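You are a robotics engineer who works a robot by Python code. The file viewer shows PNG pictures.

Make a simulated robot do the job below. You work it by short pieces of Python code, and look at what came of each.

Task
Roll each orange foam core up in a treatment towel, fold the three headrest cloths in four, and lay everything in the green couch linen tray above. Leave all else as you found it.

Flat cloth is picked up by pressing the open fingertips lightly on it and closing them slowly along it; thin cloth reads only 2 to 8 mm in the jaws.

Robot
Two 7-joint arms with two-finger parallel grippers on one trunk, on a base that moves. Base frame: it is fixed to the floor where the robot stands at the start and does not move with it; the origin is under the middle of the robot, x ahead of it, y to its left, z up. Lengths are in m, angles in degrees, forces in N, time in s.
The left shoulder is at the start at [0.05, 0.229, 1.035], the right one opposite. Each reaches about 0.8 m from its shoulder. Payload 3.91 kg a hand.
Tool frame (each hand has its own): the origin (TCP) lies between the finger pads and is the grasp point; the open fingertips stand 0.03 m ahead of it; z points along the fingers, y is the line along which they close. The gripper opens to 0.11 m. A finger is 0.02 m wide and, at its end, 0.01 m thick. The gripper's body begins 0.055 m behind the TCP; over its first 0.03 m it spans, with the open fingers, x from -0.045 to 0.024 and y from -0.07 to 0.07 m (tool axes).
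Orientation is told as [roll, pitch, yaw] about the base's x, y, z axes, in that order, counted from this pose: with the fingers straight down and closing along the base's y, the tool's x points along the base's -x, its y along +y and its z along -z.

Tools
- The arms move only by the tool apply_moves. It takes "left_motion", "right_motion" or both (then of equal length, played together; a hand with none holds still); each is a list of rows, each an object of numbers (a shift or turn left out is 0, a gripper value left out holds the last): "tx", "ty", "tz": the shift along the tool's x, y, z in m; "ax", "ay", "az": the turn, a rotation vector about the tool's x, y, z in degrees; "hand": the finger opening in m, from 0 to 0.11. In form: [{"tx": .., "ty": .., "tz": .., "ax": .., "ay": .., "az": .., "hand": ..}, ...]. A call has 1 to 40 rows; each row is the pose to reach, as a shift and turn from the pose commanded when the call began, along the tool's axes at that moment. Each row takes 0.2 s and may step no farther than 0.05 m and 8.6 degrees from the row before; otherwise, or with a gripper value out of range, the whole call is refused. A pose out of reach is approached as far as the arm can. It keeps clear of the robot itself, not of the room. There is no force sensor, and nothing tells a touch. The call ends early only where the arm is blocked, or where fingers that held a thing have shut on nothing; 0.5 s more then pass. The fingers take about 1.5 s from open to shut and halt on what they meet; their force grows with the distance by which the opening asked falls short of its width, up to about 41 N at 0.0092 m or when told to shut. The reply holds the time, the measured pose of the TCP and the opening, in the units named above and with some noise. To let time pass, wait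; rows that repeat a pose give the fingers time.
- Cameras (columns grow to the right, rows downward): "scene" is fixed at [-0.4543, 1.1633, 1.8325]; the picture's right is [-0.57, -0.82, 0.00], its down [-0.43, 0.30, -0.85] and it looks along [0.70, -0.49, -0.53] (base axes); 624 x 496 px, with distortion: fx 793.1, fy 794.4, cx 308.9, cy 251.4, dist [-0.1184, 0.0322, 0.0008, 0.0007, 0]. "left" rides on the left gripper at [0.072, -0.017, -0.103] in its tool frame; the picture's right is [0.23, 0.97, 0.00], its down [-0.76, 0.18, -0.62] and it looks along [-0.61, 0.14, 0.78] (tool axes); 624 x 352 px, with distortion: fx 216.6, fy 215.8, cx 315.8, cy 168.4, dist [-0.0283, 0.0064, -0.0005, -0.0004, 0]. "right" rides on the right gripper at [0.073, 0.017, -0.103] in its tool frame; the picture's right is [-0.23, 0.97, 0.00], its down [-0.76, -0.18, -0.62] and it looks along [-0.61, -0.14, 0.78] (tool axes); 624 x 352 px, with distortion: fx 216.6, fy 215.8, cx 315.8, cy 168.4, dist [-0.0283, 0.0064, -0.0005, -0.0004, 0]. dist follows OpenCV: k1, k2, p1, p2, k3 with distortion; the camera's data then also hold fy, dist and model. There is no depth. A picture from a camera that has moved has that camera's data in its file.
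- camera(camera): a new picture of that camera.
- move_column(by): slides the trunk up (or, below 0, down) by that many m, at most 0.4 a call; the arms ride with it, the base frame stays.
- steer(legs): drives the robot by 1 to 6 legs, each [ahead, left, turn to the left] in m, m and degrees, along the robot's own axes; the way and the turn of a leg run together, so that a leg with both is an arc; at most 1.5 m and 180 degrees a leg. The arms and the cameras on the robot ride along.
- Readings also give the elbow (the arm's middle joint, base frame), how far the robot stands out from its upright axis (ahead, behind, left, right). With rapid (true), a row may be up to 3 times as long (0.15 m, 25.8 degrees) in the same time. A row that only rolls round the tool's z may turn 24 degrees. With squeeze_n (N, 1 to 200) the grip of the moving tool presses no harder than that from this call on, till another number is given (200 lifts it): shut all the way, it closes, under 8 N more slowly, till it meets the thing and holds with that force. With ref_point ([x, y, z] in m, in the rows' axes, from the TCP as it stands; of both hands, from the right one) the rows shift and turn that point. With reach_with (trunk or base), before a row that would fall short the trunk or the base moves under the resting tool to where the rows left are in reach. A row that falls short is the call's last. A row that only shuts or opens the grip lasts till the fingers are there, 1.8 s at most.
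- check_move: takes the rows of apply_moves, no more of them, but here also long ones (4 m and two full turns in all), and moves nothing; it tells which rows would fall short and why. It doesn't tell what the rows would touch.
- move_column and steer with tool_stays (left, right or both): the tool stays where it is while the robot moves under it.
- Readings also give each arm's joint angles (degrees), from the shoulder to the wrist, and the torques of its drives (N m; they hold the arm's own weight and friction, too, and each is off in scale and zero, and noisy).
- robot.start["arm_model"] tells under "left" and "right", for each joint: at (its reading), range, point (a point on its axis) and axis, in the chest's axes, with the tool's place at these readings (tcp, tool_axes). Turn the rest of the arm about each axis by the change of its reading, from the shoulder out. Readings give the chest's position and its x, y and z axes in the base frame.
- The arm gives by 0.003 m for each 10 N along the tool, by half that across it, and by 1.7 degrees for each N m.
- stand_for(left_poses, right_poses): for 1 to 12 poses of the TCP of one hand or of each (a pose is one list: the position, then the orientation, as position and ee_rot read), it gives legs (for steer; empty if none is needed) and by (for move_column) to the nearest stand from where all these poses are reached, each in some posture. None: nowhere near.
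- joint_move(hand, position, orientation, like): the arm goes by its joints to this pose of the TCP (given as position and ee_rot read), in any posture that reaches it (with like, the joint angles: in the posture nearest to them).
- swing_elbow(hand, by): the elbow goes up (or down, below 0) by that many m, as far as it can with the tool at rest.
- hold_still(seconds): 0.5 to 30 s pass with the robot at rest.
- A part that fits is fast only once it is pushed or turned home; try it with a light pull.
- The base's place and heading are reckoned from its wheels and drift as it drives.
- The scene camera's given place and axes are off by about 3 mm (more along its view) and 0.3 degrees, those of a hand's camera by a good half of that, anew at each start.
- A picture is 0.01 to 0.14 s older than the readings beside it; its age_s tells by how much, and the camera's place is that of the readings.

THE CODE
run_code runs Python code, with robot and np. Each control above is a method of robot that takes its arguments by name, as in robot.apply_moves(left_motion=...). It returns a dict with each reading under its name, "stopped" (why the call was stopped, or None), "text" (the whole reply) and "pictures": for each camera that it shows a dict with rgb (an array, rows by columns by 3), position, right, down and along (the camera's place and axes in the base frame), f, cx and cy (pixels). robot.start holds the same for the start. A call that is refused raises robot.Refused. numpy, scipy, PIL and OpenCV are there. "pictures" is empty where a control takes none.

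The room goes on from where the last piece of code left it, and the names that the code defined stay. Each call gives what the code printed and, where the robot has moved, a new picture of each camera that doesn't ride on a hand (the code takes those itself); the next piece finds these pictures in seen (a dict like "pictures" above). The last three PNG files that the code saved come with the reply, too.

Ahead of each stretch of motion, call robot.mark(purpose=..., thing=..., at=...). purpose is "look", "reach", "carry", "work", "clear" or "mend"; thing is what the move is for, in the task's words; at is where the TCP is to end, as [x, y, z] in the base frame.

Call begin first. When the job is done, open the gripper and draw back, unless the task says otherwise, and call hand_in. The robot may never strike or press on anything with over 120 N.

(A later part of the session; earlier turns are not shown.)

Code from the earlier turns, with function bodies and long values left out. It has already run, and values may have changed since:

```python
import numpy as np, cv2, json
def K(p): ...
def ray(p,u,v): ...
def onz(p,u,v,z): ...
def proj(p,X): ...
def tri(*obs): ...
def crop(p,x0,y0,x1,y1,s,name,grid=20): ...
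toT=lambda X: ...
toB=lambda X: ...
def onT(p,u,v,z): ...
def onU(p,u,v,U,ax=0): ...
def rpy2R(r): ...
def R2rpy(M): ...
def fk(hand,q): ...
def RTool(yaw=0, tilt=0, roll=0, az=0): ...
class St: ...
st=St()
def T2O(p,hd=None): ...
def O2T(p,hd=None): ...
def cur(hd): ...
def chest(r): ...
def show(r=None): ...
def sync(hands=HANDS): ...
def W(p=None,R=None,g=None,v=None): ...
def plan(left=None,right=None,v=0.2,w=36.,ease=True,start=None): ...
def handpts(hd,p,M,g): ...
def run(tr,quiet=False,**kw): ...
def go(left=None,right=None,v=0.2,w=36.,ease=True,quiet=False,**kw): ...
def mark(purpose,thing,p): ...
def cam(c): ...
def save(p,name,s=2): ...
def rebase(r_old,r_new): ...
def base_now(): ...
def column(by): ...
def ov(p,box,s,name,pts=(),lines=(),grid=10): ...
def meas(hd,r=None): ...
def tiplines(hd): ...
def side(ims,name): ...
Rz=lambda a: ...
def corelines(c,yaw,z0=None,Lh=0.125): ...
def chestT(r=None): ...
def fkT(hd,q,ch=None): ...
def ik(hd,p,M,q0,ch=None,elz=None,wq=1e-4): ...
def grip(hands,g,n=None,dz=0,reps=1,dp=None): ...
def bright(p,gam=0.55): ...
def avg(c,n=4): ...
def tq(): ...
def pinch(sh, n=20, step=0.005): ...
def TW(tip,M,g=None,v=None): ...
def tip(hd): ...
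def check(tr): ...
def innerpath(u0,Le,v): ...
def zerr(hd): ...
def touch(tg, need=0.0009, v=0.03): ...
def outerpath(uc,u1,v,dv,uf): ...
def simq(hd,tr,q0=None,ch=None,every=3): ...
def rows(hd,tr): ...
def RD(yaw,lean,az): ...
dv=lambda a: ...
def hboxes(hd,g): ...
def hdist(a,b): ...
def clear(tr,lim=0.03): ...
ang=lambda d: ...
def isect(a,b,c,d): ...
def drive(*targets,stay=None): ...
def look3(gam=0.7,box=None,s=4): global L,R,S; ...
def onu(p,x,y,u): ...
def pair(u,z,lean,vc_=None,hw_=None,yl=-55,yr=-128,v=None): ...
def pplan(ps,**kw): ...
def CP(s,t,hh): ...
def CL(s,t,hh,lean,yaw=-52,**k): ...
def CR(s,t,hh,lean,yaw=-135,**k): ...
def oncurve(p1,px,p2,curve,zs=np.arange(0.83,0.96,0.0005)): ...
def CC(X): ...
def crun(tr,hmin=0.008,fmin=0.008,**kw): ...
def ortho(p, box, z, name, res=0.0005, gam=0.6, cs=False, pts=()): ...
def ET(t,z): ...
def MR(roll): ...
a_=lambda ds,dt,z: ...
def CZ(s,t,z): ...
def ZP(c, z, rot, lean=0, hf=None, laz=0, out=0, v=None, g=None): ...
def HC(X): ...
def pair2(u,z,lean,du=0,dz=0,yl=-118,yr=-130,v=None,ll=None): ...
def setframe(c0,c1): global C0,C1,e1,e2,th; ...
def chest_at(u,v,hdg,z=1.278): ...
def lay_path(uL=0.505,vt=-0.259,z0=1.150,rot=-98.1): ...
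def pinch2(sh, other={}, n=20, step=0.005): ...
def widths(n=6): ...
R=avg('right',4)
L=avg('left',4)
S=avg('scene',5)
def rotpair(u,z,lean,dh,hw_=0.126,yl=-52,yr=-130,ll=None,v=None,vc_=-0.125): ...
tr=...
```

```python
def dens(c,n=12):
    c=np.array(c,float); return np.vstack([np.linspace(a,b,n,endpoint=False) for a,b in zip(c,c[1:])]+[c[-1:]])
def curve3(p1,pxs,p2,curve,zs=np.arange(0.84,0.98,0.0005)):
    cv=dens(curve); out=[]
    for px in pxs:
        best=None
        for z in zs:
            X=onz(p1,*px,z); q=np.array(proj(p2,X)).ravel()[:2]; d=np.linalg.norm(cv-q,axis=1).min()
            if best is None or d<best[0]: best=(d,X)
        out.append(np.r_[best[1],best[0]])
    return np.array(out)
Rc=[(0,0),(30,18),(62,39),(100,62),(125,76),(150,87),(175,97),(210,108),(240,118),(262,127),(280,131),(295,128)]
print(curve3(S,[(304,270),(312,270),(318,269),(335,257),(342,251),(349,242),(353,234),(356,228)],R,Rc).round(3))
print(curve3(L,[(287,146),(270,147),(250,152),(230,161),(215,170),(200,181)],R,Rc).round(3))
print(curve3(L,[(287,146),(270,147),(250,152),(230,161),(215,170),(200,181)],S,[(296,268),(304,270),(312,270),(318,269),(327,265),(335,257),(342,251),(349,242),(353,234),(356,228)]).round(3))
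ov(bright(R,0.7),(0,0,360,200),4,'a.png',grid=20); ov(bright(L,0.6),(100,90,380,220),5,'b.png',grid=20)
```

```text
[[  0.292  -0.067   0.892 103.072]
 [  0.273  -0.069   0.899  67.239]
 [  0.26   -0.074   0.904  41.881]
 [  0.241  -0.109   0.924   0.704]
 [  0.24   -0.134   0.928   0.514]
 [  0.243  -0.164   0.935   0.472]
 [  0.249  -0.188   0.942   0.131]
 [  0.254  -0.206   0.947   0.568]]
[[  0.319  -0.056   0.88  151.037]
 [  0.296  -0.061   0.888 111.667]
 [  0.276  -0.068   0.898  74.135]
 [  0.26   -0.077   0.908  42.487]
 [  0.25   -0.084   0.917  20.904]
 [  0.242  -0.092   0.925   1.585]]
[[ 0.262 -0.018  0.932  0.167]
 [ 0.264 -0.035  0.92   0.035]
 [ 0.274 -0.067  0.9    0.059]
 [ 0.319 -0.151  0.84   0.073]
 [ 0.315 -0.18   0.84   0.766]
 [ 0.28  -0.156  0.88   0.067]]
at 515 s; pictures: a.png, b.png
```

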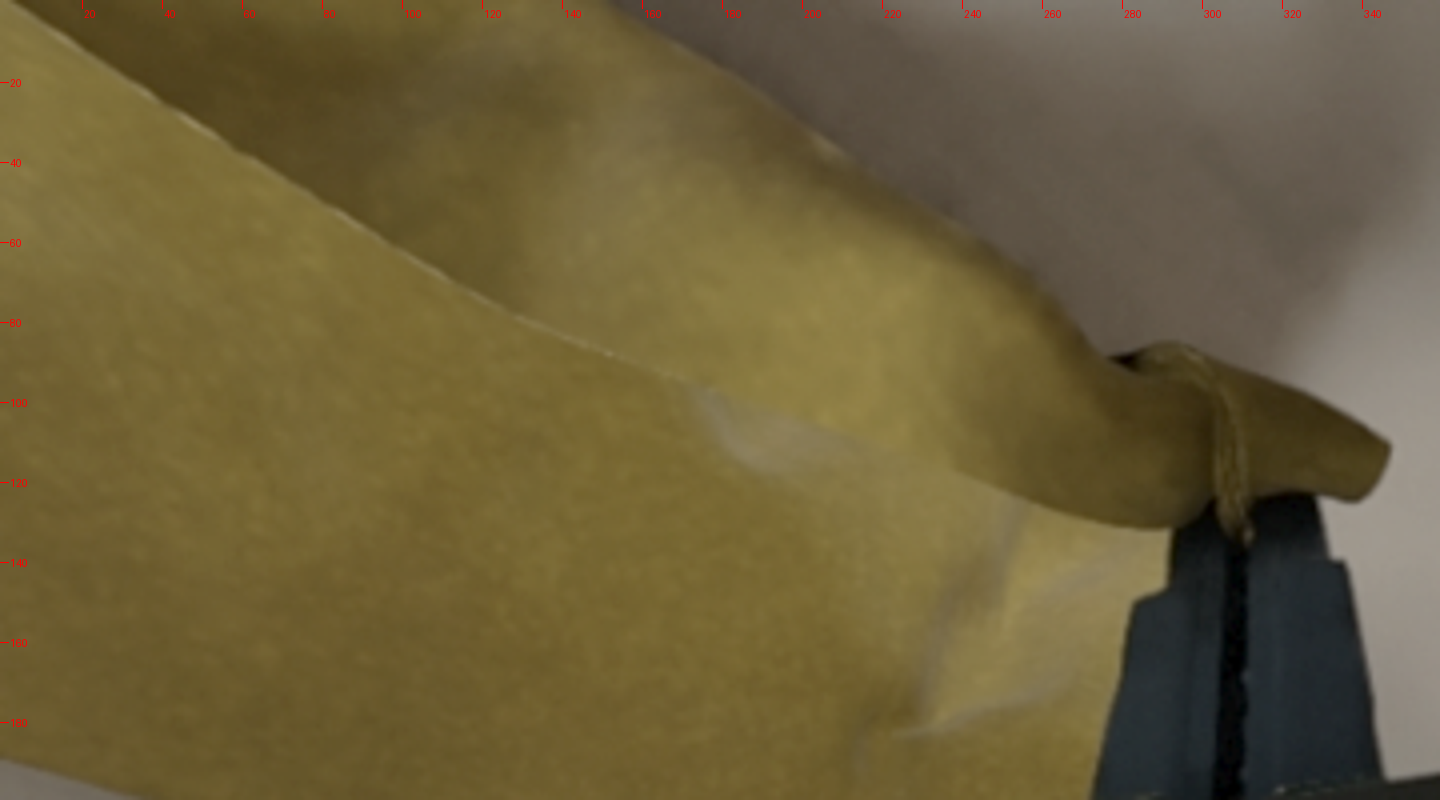

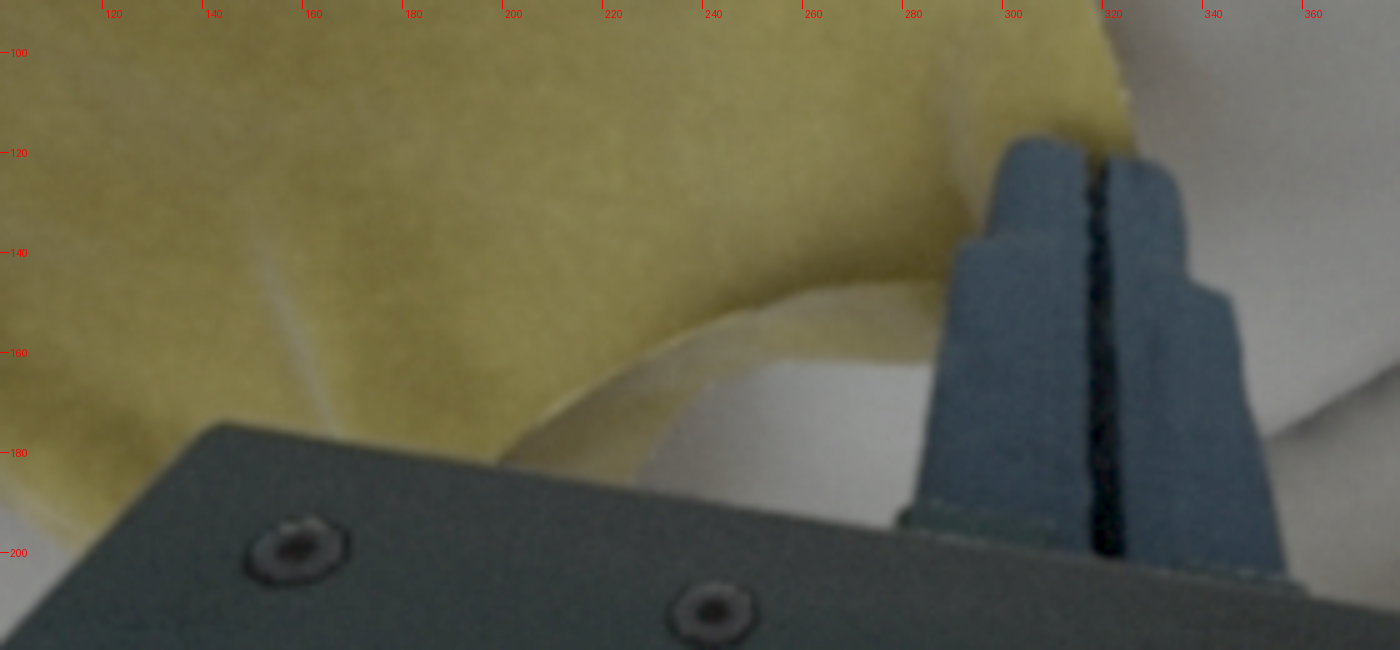

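```python
c0=onz(S,368.7,348.3,0.831); cm=np.array([0.078,-0.15]); print(c0)
setframe(c0,cm)
print(CC(tip('left')),CC(tip('right')))
mark('work','yellow headrest cloth, first fold',CP(0.022,0.14,0.034))
tr=pplan([(CL(0.165,.006,.115,8,yaw=-45),CR(0.16,.266,.105,8,yaw=-142)),
          (CL(0.095,.006,.098,-6,yaw=-38),CR(0.098,.269,.09,-4,yaw=-152)),
          (CL(0.05,.006,.056,-10,yaw=-33),CR(0.056,.271,.055,-10,yaw=-160)),
          (CL(0.029,.006,.02,-8,yaw=-30,v=0.07),CR(0.036,.272,.024,-9,yaw=-164,v=0.07))],v=0.1,w=25)
crun(tr)
look3()
ortho(S,(0.0,0.36,-0.38,0.08),0.831,'c.png',res=0.0005)
ov(S,(270,200,450,370),6,'a.png',grid=20); save(bright(R,0.7),'b.png')
```

```text
[0.0712 0.0064 0.831 ]
frame [0.071 0.006] [ 0.078 -0.15 ] 0.157 2.5
[0.198 0.012 0.101] [0.187 0.268 0.101]
rows 15 clear {('left', 'body', 'shelf'): (0.0171, 2), ('left', 'tip', 'table'): (0.0181, 14), ('right', 'cam', 'shelf'): (0.0118, 1), ('right', 'tip', 'table'): (0.0221, 14)}
every row is in reach
t 518.9 stopped None | chest T [-0.276 -0.101  1.28 ] hdg 7.4 out [0.5, 0.3, 0.37, 0.51]
  left [0.1053 0.0011 0.8787] err mm [ 0.7 -0.7 -0. ] deg [-0.   0.3 -0.2] w 0.0014 q [78, 17, -115, 89, 87, -64, 39] elb [0.03 0.24 1.21]
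  right [ 0.1235 -0.2636  0.8824] err mm [-0.1 -0.  -0.2] deg [ 0.4 -0.1 -0.1] w 0.0022 q [77, 45, -113, 99, -97, 64, 45] elb [ 0.05 -0.5   1.22]
at 519 s; pictures: scene, c.png, a.png, b.png
```

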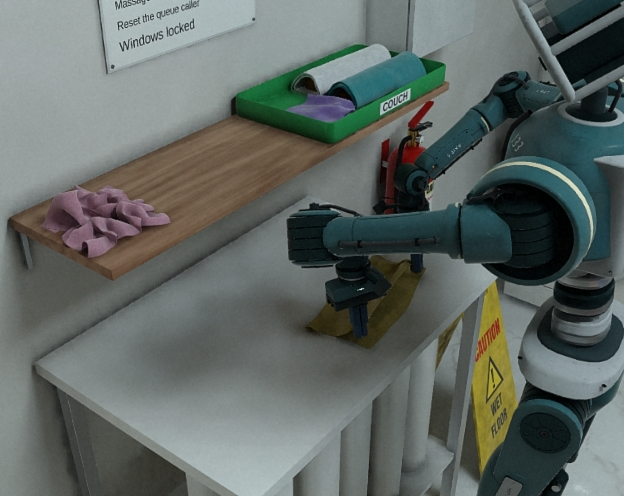

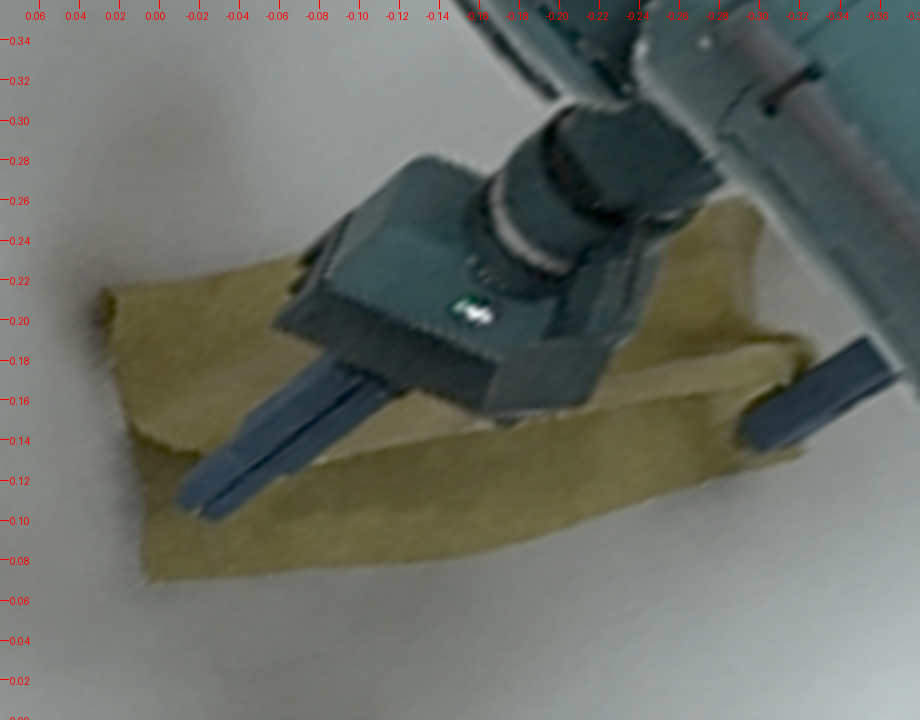

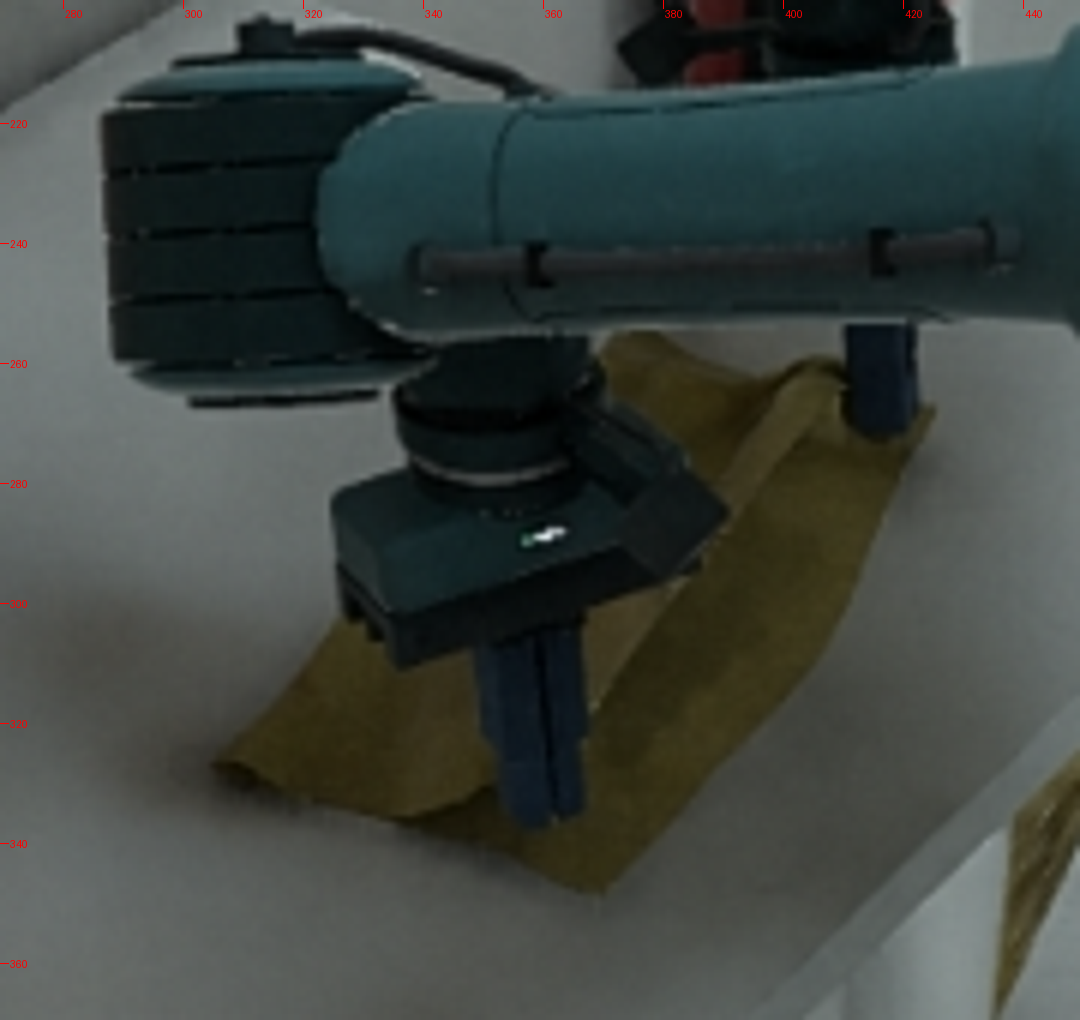

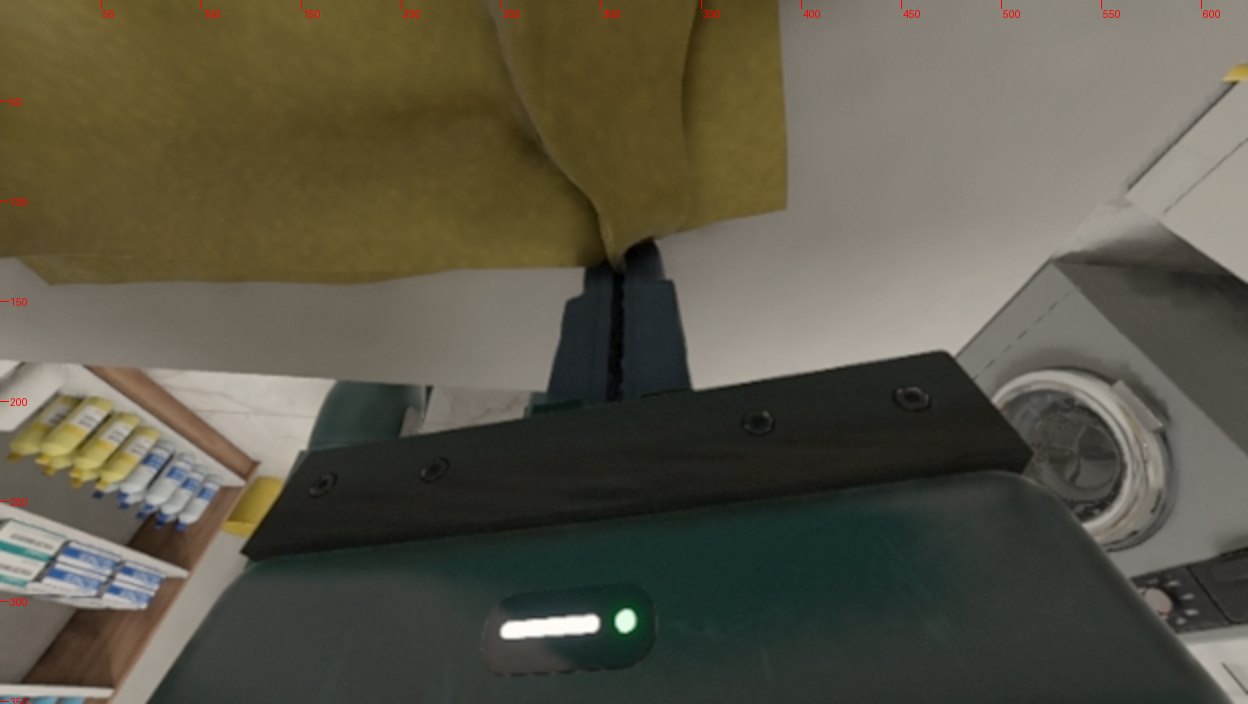

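```python
tr=pplan([(CL(0.020,.004,.004,-4,yaw=-30),CR(0.036,.273,.008,-6,yaw=-166))],v=0.05,w=25)
crun(tr,quiet=True,fmin=0.002)
mark('clear','yellow headrest cloth',CP(0.04,0.285,0.09))
tr=plan(right=[CR(0.036,.273,.008,-6,yaw=-166,g=0.03),CR(0.024,.277,.03,-6,yaw=-166,g=0.03,v=0.05),CR(0.045,.29,.065,-3,yaw=-166,g=0.02,v=0.08)])
crun(tr,fmin=0.002)
look3()
ortho(S,(0.0,0.36,-0.38,0.08),0.831,'a.png',res=0.0005)
ortho(R,(0.06,0.26,-0.38,-0.14),0.832,'c.png',res=0.00025); save(bright(R,0.7),'b.png')
```

```text
rows 2 clear {('left', 'tip', 'table'): (0.003, 1), ('right', 'tip', 'table'): (0.0067, 1)}
every row is in reach
rows 9 clear {('right', 'tip', 'table'): (0.0065, 1)}
every row is in reach
t 522.5 stopped None | chest T [-0.276 -0.101  1.28 ] hdg 7.4 out [0.5, 0.3, 0.37, 0.53]
  left [0.0941 0.0027 0.8636] err mm [ 0.6 -0.6  0.7] deg [-0.3 -0.1 -0. ] w 0.0014 q [78, 18, -119, 93, 80, -60, 46] elb [0.02 0.25 1.21]
  right [ 0.1305 -0.282   0.9243] err mm [ 0.2 -0.6  0.3] deg [ 0.  -0.1 -0. ] w 0.0212 q [83, 51, -113, 108, -101, 66, 50] elb [ 0.04 -0.52  1.25]
at 523 s; pictures: scene, a.png, c.png, b.png
```

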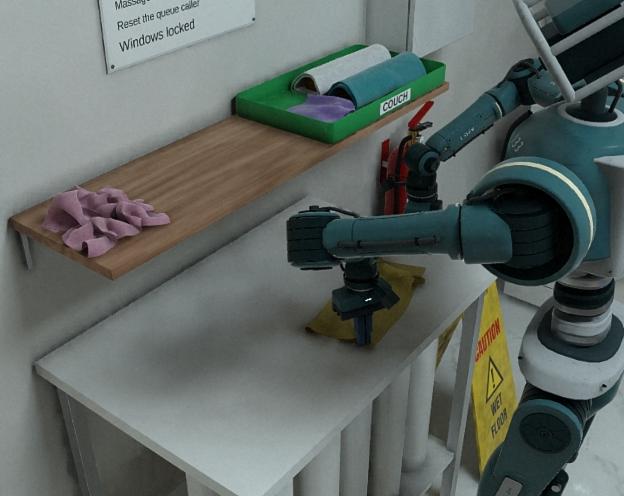

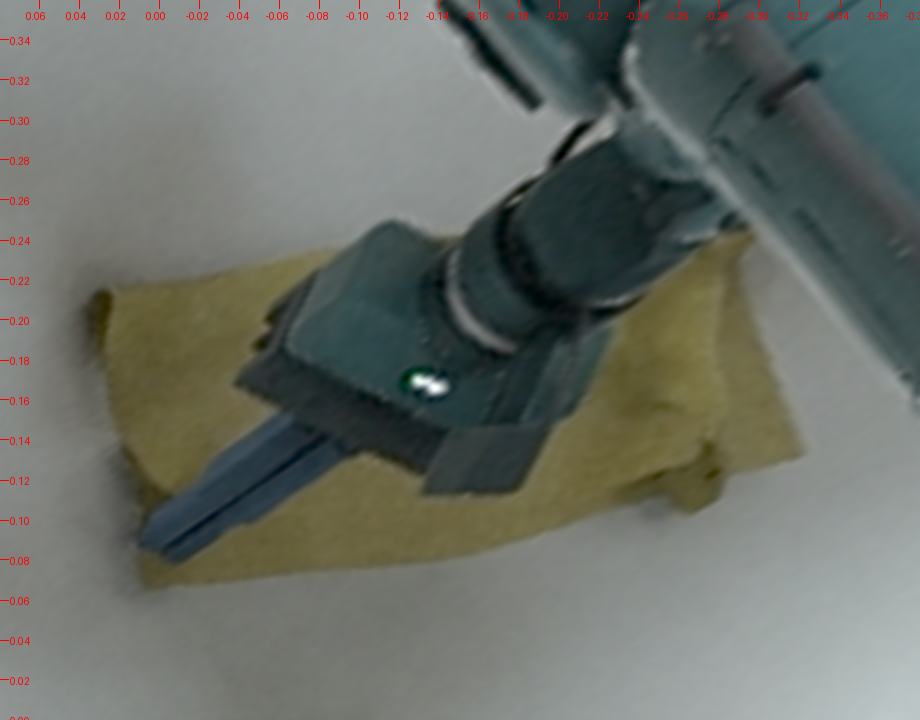

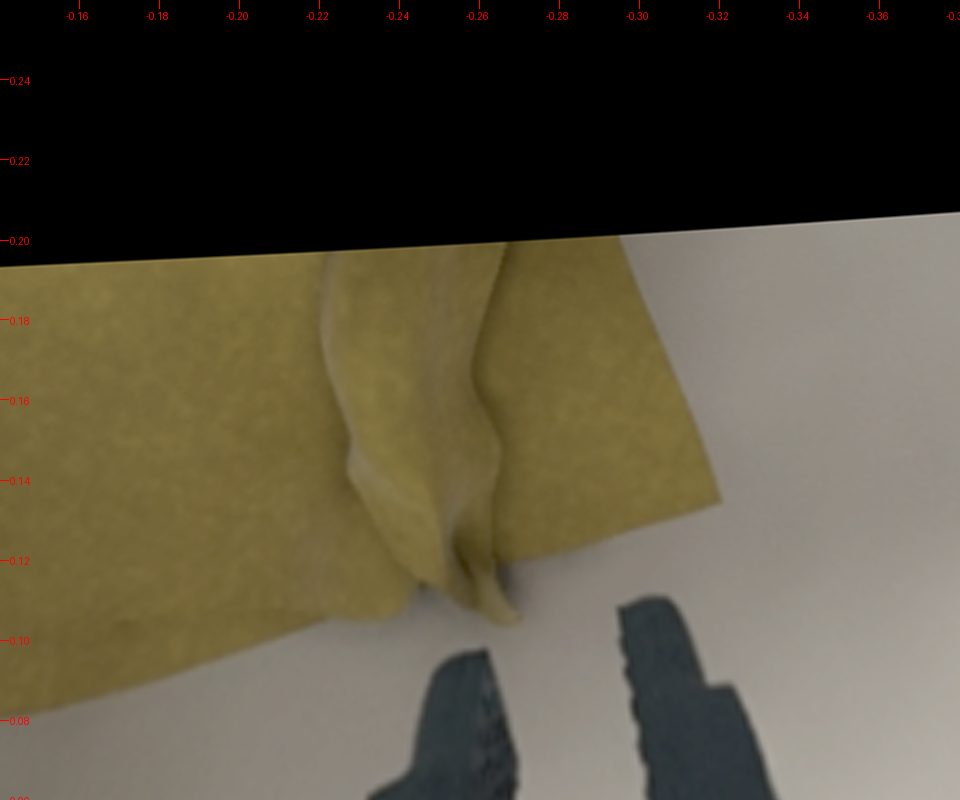

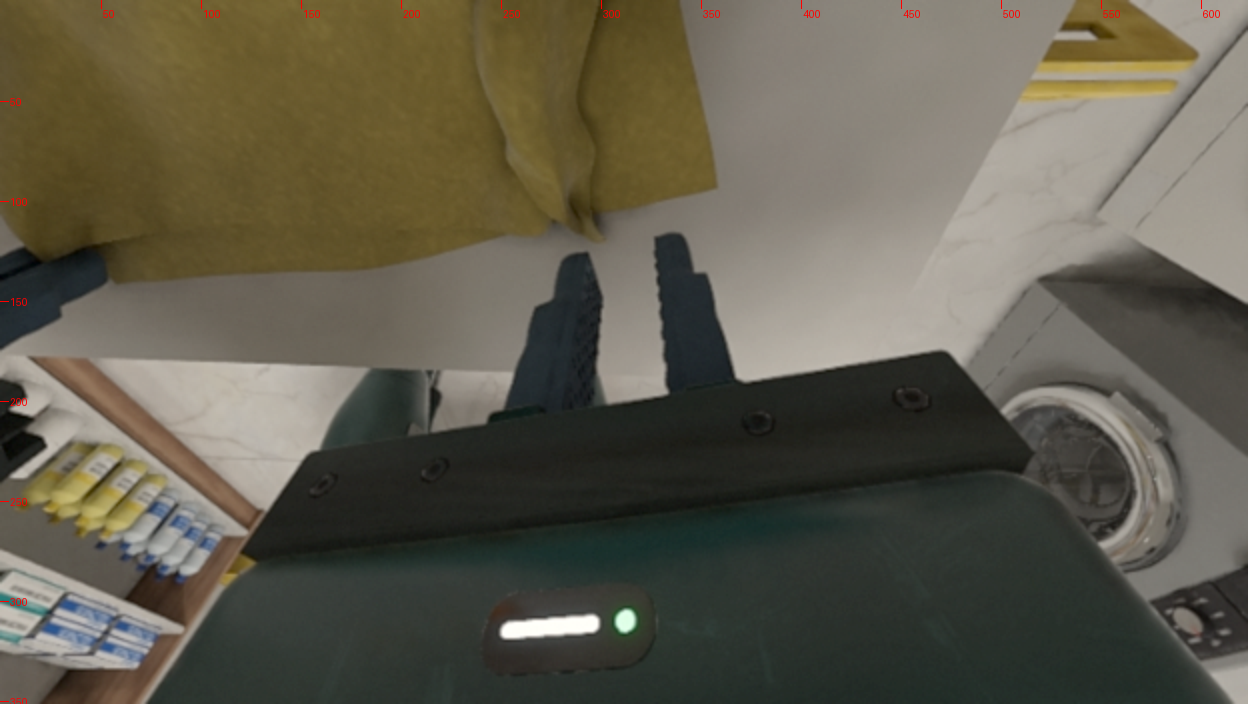

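```python
R=avg('right',10); S=avg('scene',10); L=avg('left',6)
ov(bright(R,0.6),(225,40,335,140),10,'a.png',grid=10)
ov(bright(S,0.6),(375,250,440,300),16,'b.png',grid=10)
ov(bright(L,0.6),(0,60,330,240),4,'c.png',grid=20)
```

```text
at 523 s; pictures: a.png, b.png, c.png
```

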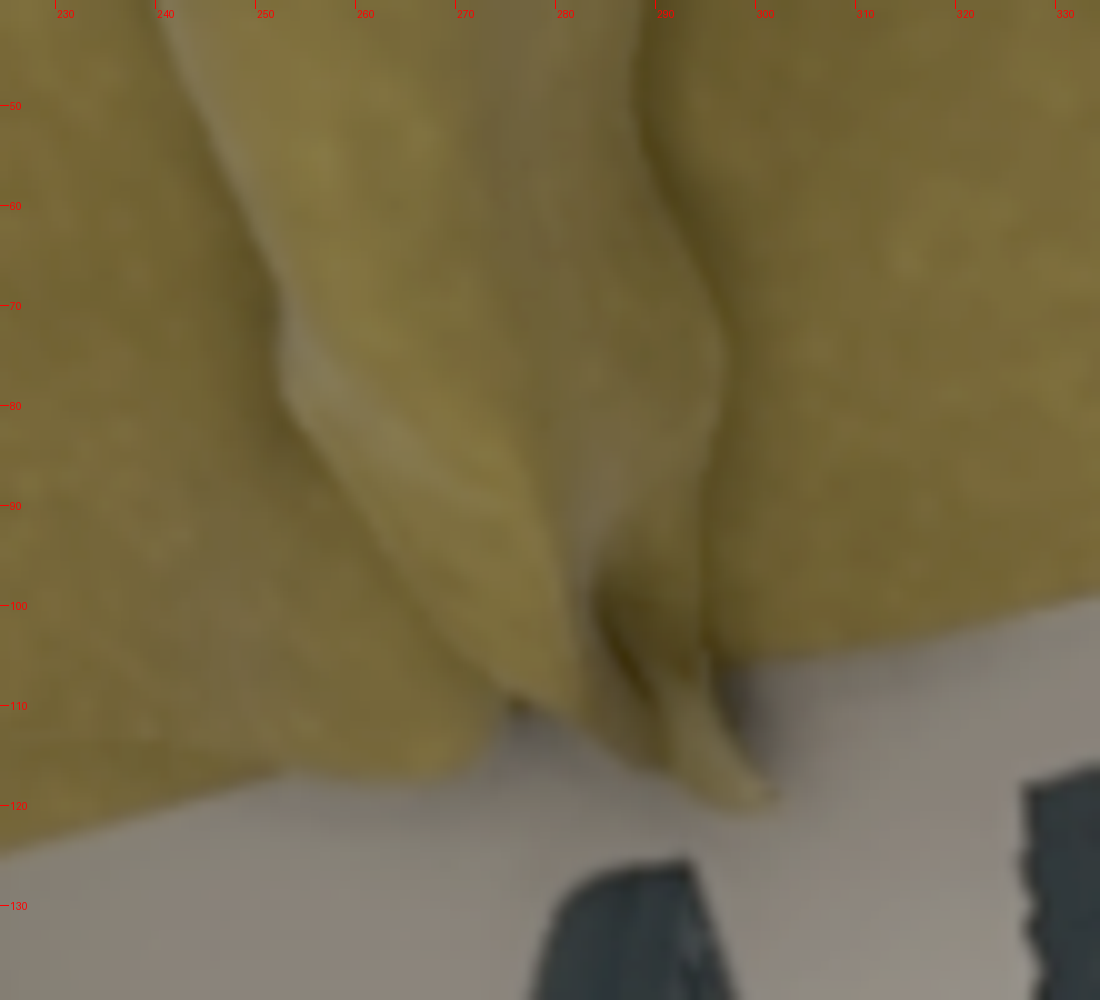

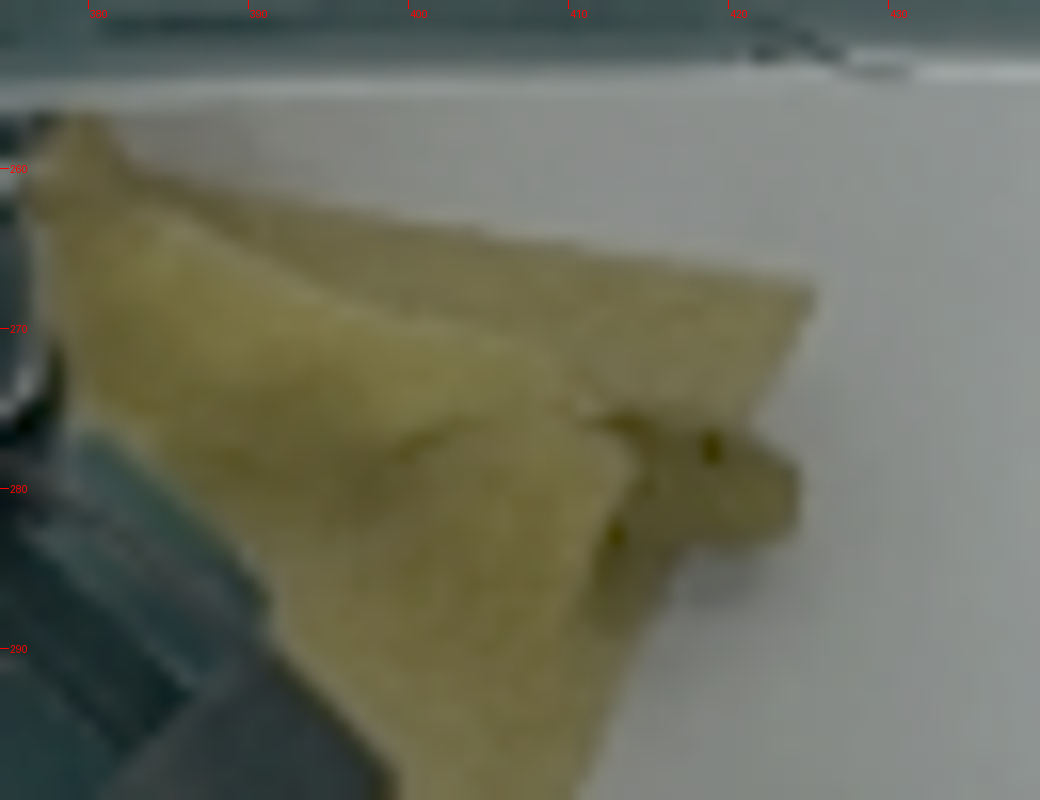

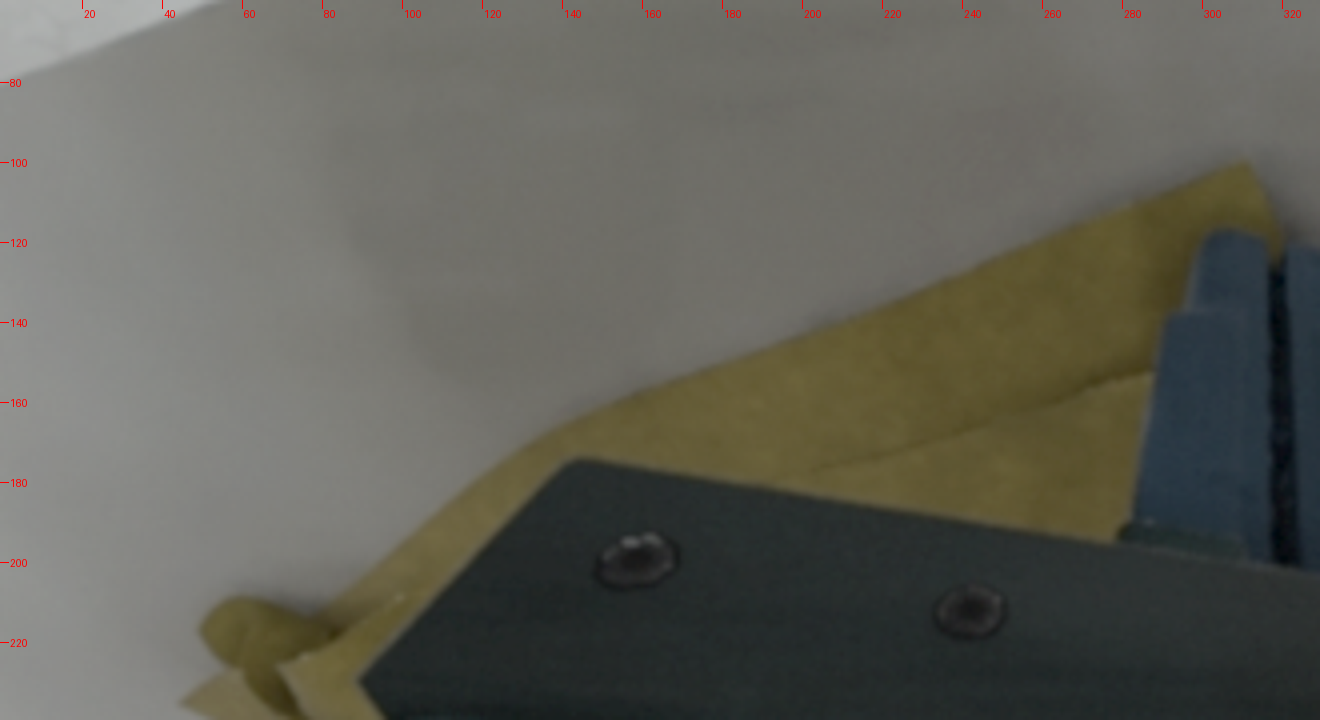

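```python
print(tri((R,300,119),(S,424.3,280.5)), tri((R,300,119),(L,52,213)))
print('nub top',tri((R,292,110),(S,421,276.5)))
print('edge peak',tri((R,274,110),(S,414,278)), tri((R,270,116),(S,414,278)))
print('corner check',tri((R,357.5,93.5),(S,425.5,267.5)), onz(R,357.5,93.5,0.831),onz(S,425.5,267.5,0.831))
print('ridge',tri((R,278,80),(S,408,271.5)))
```

```text
(array([ 0.1058, -0.2686,  0.8337]), [0.0008, 0.0008]) (array([ 0.1105, -0.2673,  0.8362]), [0.0024, 0.0024])
nub top (array([ 0.116 , -0.2637,  0.8419]), [0.0042, 0.0042])
edge peak (array([ 0.1204, -0.2462,  0.8465]), [0.0007, 0.0007]) (array([ 0.1172, -0.2424,  0.8501]), [0.0003, 0.0003])
corner check (array([ 0.1333, -0.3207,  0.8309]), [0.001, 0.001]) [ 0.1341 -0.3199  0.831 ] [ 0.1328 -0.3218  0.831 ]
ridge (array([ 0.145 , -0.2536,  0.8497]), [0.0042, 0.0042])
at 523 s; pictures: none, as the robot has not moved
```

```python
mark('mend','yellow headrest cloth, pleated right corner',(0.108,-0.2675,0.858))
M=RD(-150,0,0)
tr=plan(right=[TW((0.1075,-0.268,0.856),M,g=0.021,v=0.08),TW((0.1075,-0.268,0.828),M,g=0.021,v=0.05)])
crun(tr,fmin=0.002); print(zerr('right'))
R=avg('right',5); ov(bright(R,0.6),(240,70,380,190),8,'a.png',grid=10)
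```

```text
rows 7 clear {('right', 'tip', 'table'): (-0.001, 6), ('right', 'fing', 'table'): (0.029, 6)}
every row is in reach
t 524.4 stopped None | chest T [-0.276 -0.101  1.28 ] hdg 7.4 out [0.47, 0.3, 0.37, 0.52]
  left [0.094  0.0027 0.8636] err mm [ 0.5 -0.7  0.7] deg [-0.3 -0.1 -0. ] w 0.0014 q [78, 18, -119, 94, 80, -60, 46] elb [0.02 0.25 1.21]
  right [ 0.108  -0.2681  0.858 ] err mm [ 0.5 -0.1  0. ] deg [-0.1 -0.3  0.2] w 0.0212 q [76, 47, -118, 106, -114, 57, 46] elb [ 0.05 -0.5   1.22]
0.0
at 524 s; pictures: scene, a.png
```

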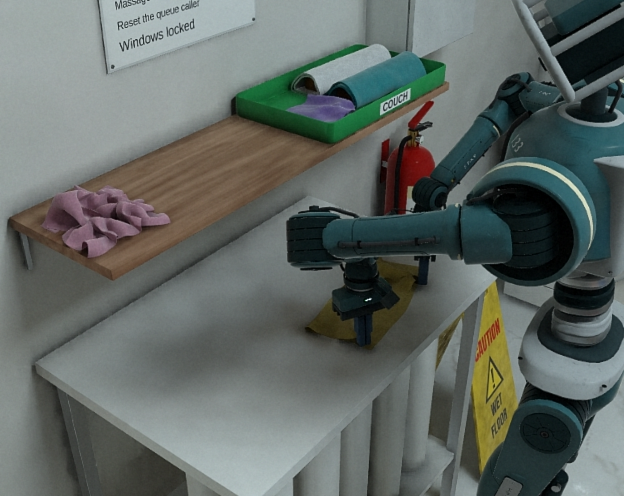

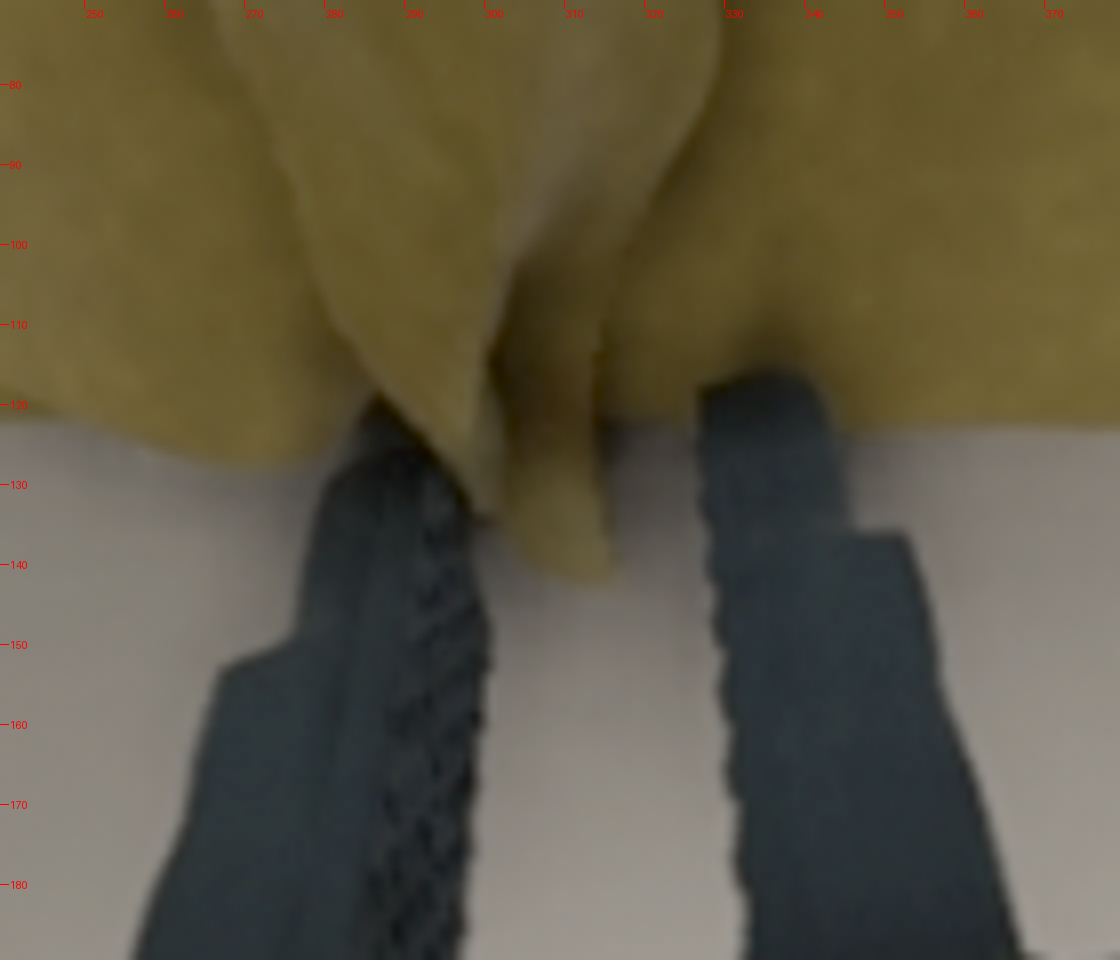

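```python
Rb=R; S=avg('scene',6)
p,M,g=meas('right'); tp=p+0.03*M[:,2]
def infing(X): return (M.T@(np.array(X)-tp)).round(4)
for z in (0.835,0.84,0.845,0.85):
    print(z,'crest',onz(Rb,299.5,134.5,z).round(4),infing(onz(Rb,299.5,134.5,z)),' nub',onz(Rb,314,142,z).round(4),infing(onz(Rb,314,142,z)))
L=avg('left',8); ov(bright(L,0.5),(10,170,130,250),10,'a.png',grid=10); ov(bright(S,0.6),(385,250,450,300),16,'b.png',grid=10)
```

```text
0.835 crest [ 0.1082 -0.2575  0.835 ] [ 0.0055 -0.0092 -0.007 ]  nub [ 0.1054 -0.2683  0.835 ] [-0.0024 -0.0012 -0.007 ]
0.84 crest [ 0.111 -0.257  0.84 ] [ 0.0081 -0.0081 -0.012 ]  nub [ 0.1083 -0.2674  0.84  ] [ 0.0006 -0.0005 -0.012 ]
0.845 crest [ 0.1138 -0.2566  0.845 ] [ 0.0108 -0.0071 -0.017 ]  nub [ 0.1112 -0.2666  0.845 ] [ 0.0036  0.0003 -0.017 ]
0.85 crest [ 0.1166 -0.2562  0.85  ] [ 0.0134 -0.006  -0.022 ]  nub [ 0.1142 -0.2657  0.85  ] [ 0.0065  0.001  -0.022 ]
at 524 s; pictures: a.png, b.png
```

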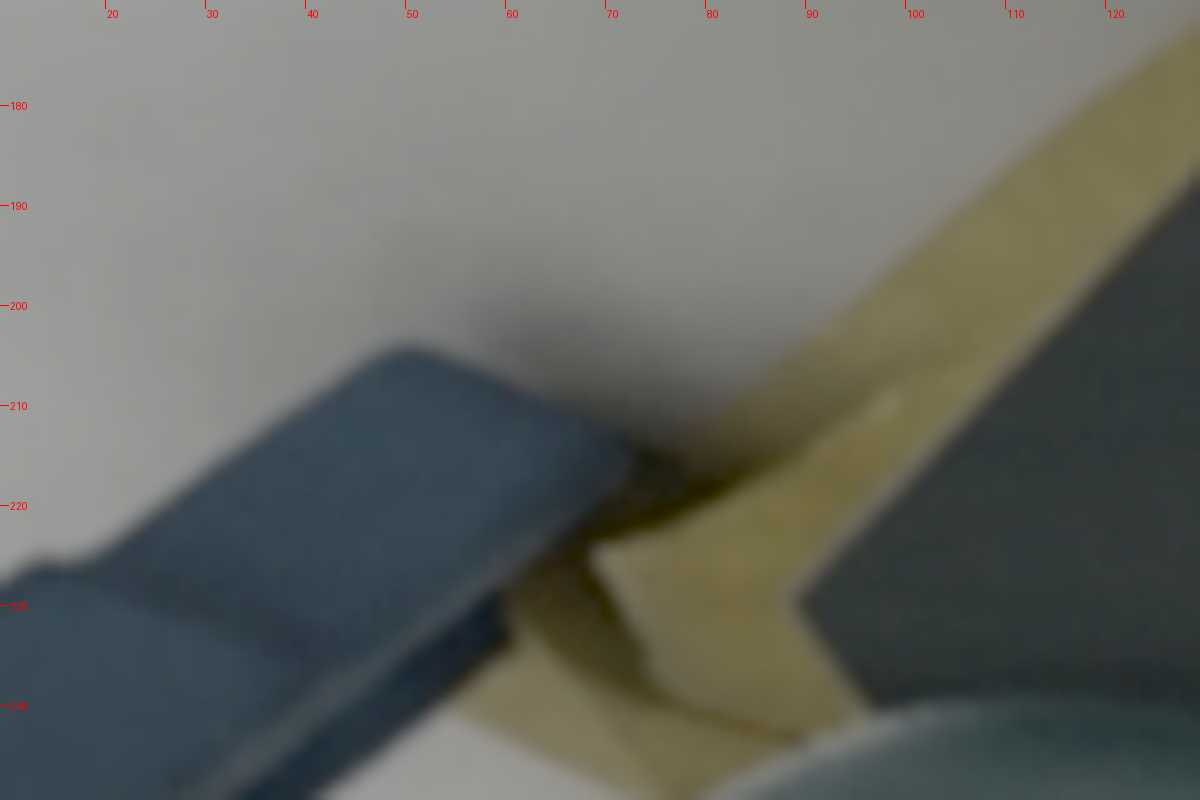

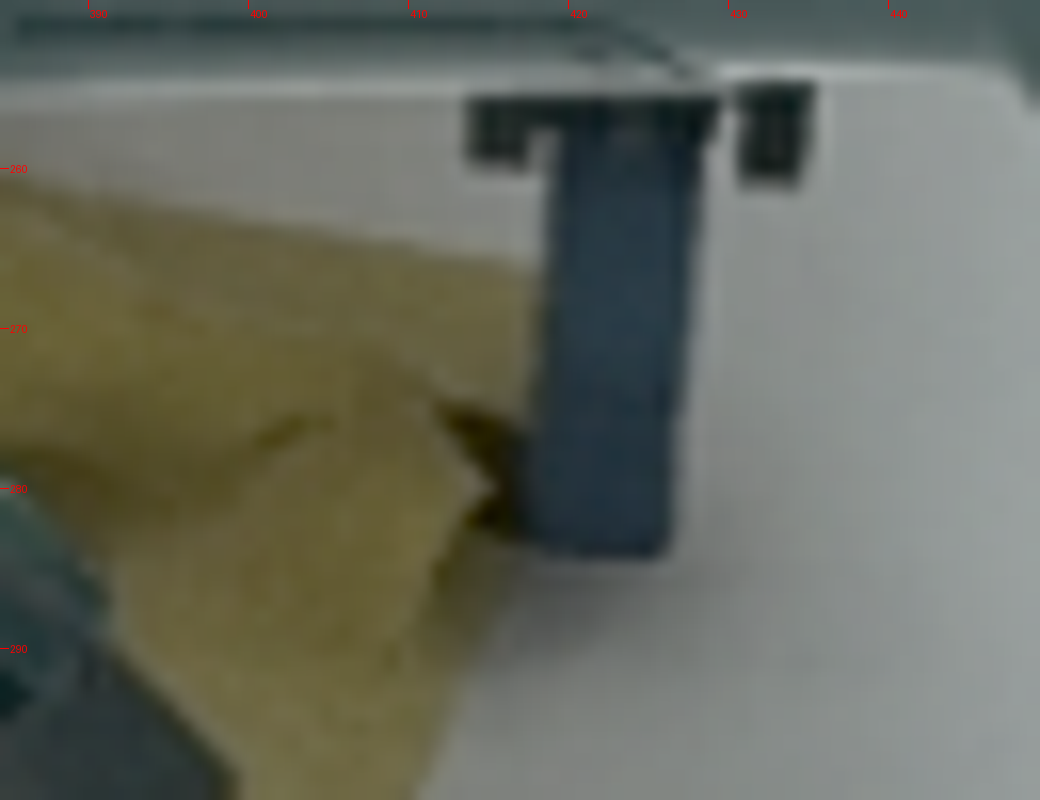

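```python
M=cur('right')[1]
pinch2({'right':-0.0038*M[:,0]+0.005*M[:,1]},step=0.0045)
print(st.r['right_grip_width'])
if st.r['right_grip_width']>0.0009:
    p0=tip('right')
    tr=plan(right=[TW(p0+[0.006,-0.012,0.018],RD(-145,0,0),v=0.05),TW((0.122,-0.296,0.868),RD(-138,0,0),v=0.05)]); crun(tr,fmin=0.002)
R=avg('right',5); ov(bright(R,0.6),(130,0,430,200),4,'a.png',grid=20)
S=avg('scene',5); ov(S,(290,220,460,370),6,'b.png',grid=20)
L=avg('left',4); ov(bright(L,0.6),(0,60,330,260),4,'c.png',grid=20)
```

```text
t 526.0 stopped None | chest T [-0.276 -0.101  1.28 ] hdg 7.4 out [0.47, 0.3, 0.37, 0.52]
  left [0.0941 0.0028 0.8636] err mm [ 0.7 -0.5  0.7] deg [-0.3 -0.1 -0. ] w 0.0014 q [78, 18, -119, 94, 80, -60, 46] elb [0.02 0.25 1.21]
  right [ 0.1066 -0.2746  0.858 ] err mm [-0.1 -0.4  0. ] deg [-0.1 -0.3  0.2] w 0.0022 q [76, 48, -118, 106, -114, 57, 46] elb [ 0.04 -0.51  1.22]
0.0022
rows 6 clear {('right', 'tip', 'table'): (0.0029, 0)}
every row is in reach
t 527.7 stopped None | chest T [-0.276 -0.101  1.28 ] hdg 7.4 out [0.48, 0.3, 0.37, 0.54]
  left [0.0942 0.001  0.8641] err mm [ 0.7 -2.3  1.2] deg [-0.5 -0.1 -0.1] w 0.0014 q [78, 18, -119, 94, 80, -60, 46] elb [0.02 0.25 1.21]
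  right [ 0.1224 -0.2946  0.8985] err mm [0.4 1.4 0.5] deg [0.3 0.3 0.3] w 0.0025 q [82, 53, -118, 109, -107, 60, 27] elb [ 0.03 -0.53  1.24]
at 528 s; pictures: scene, a.png, b.png, c.png
```

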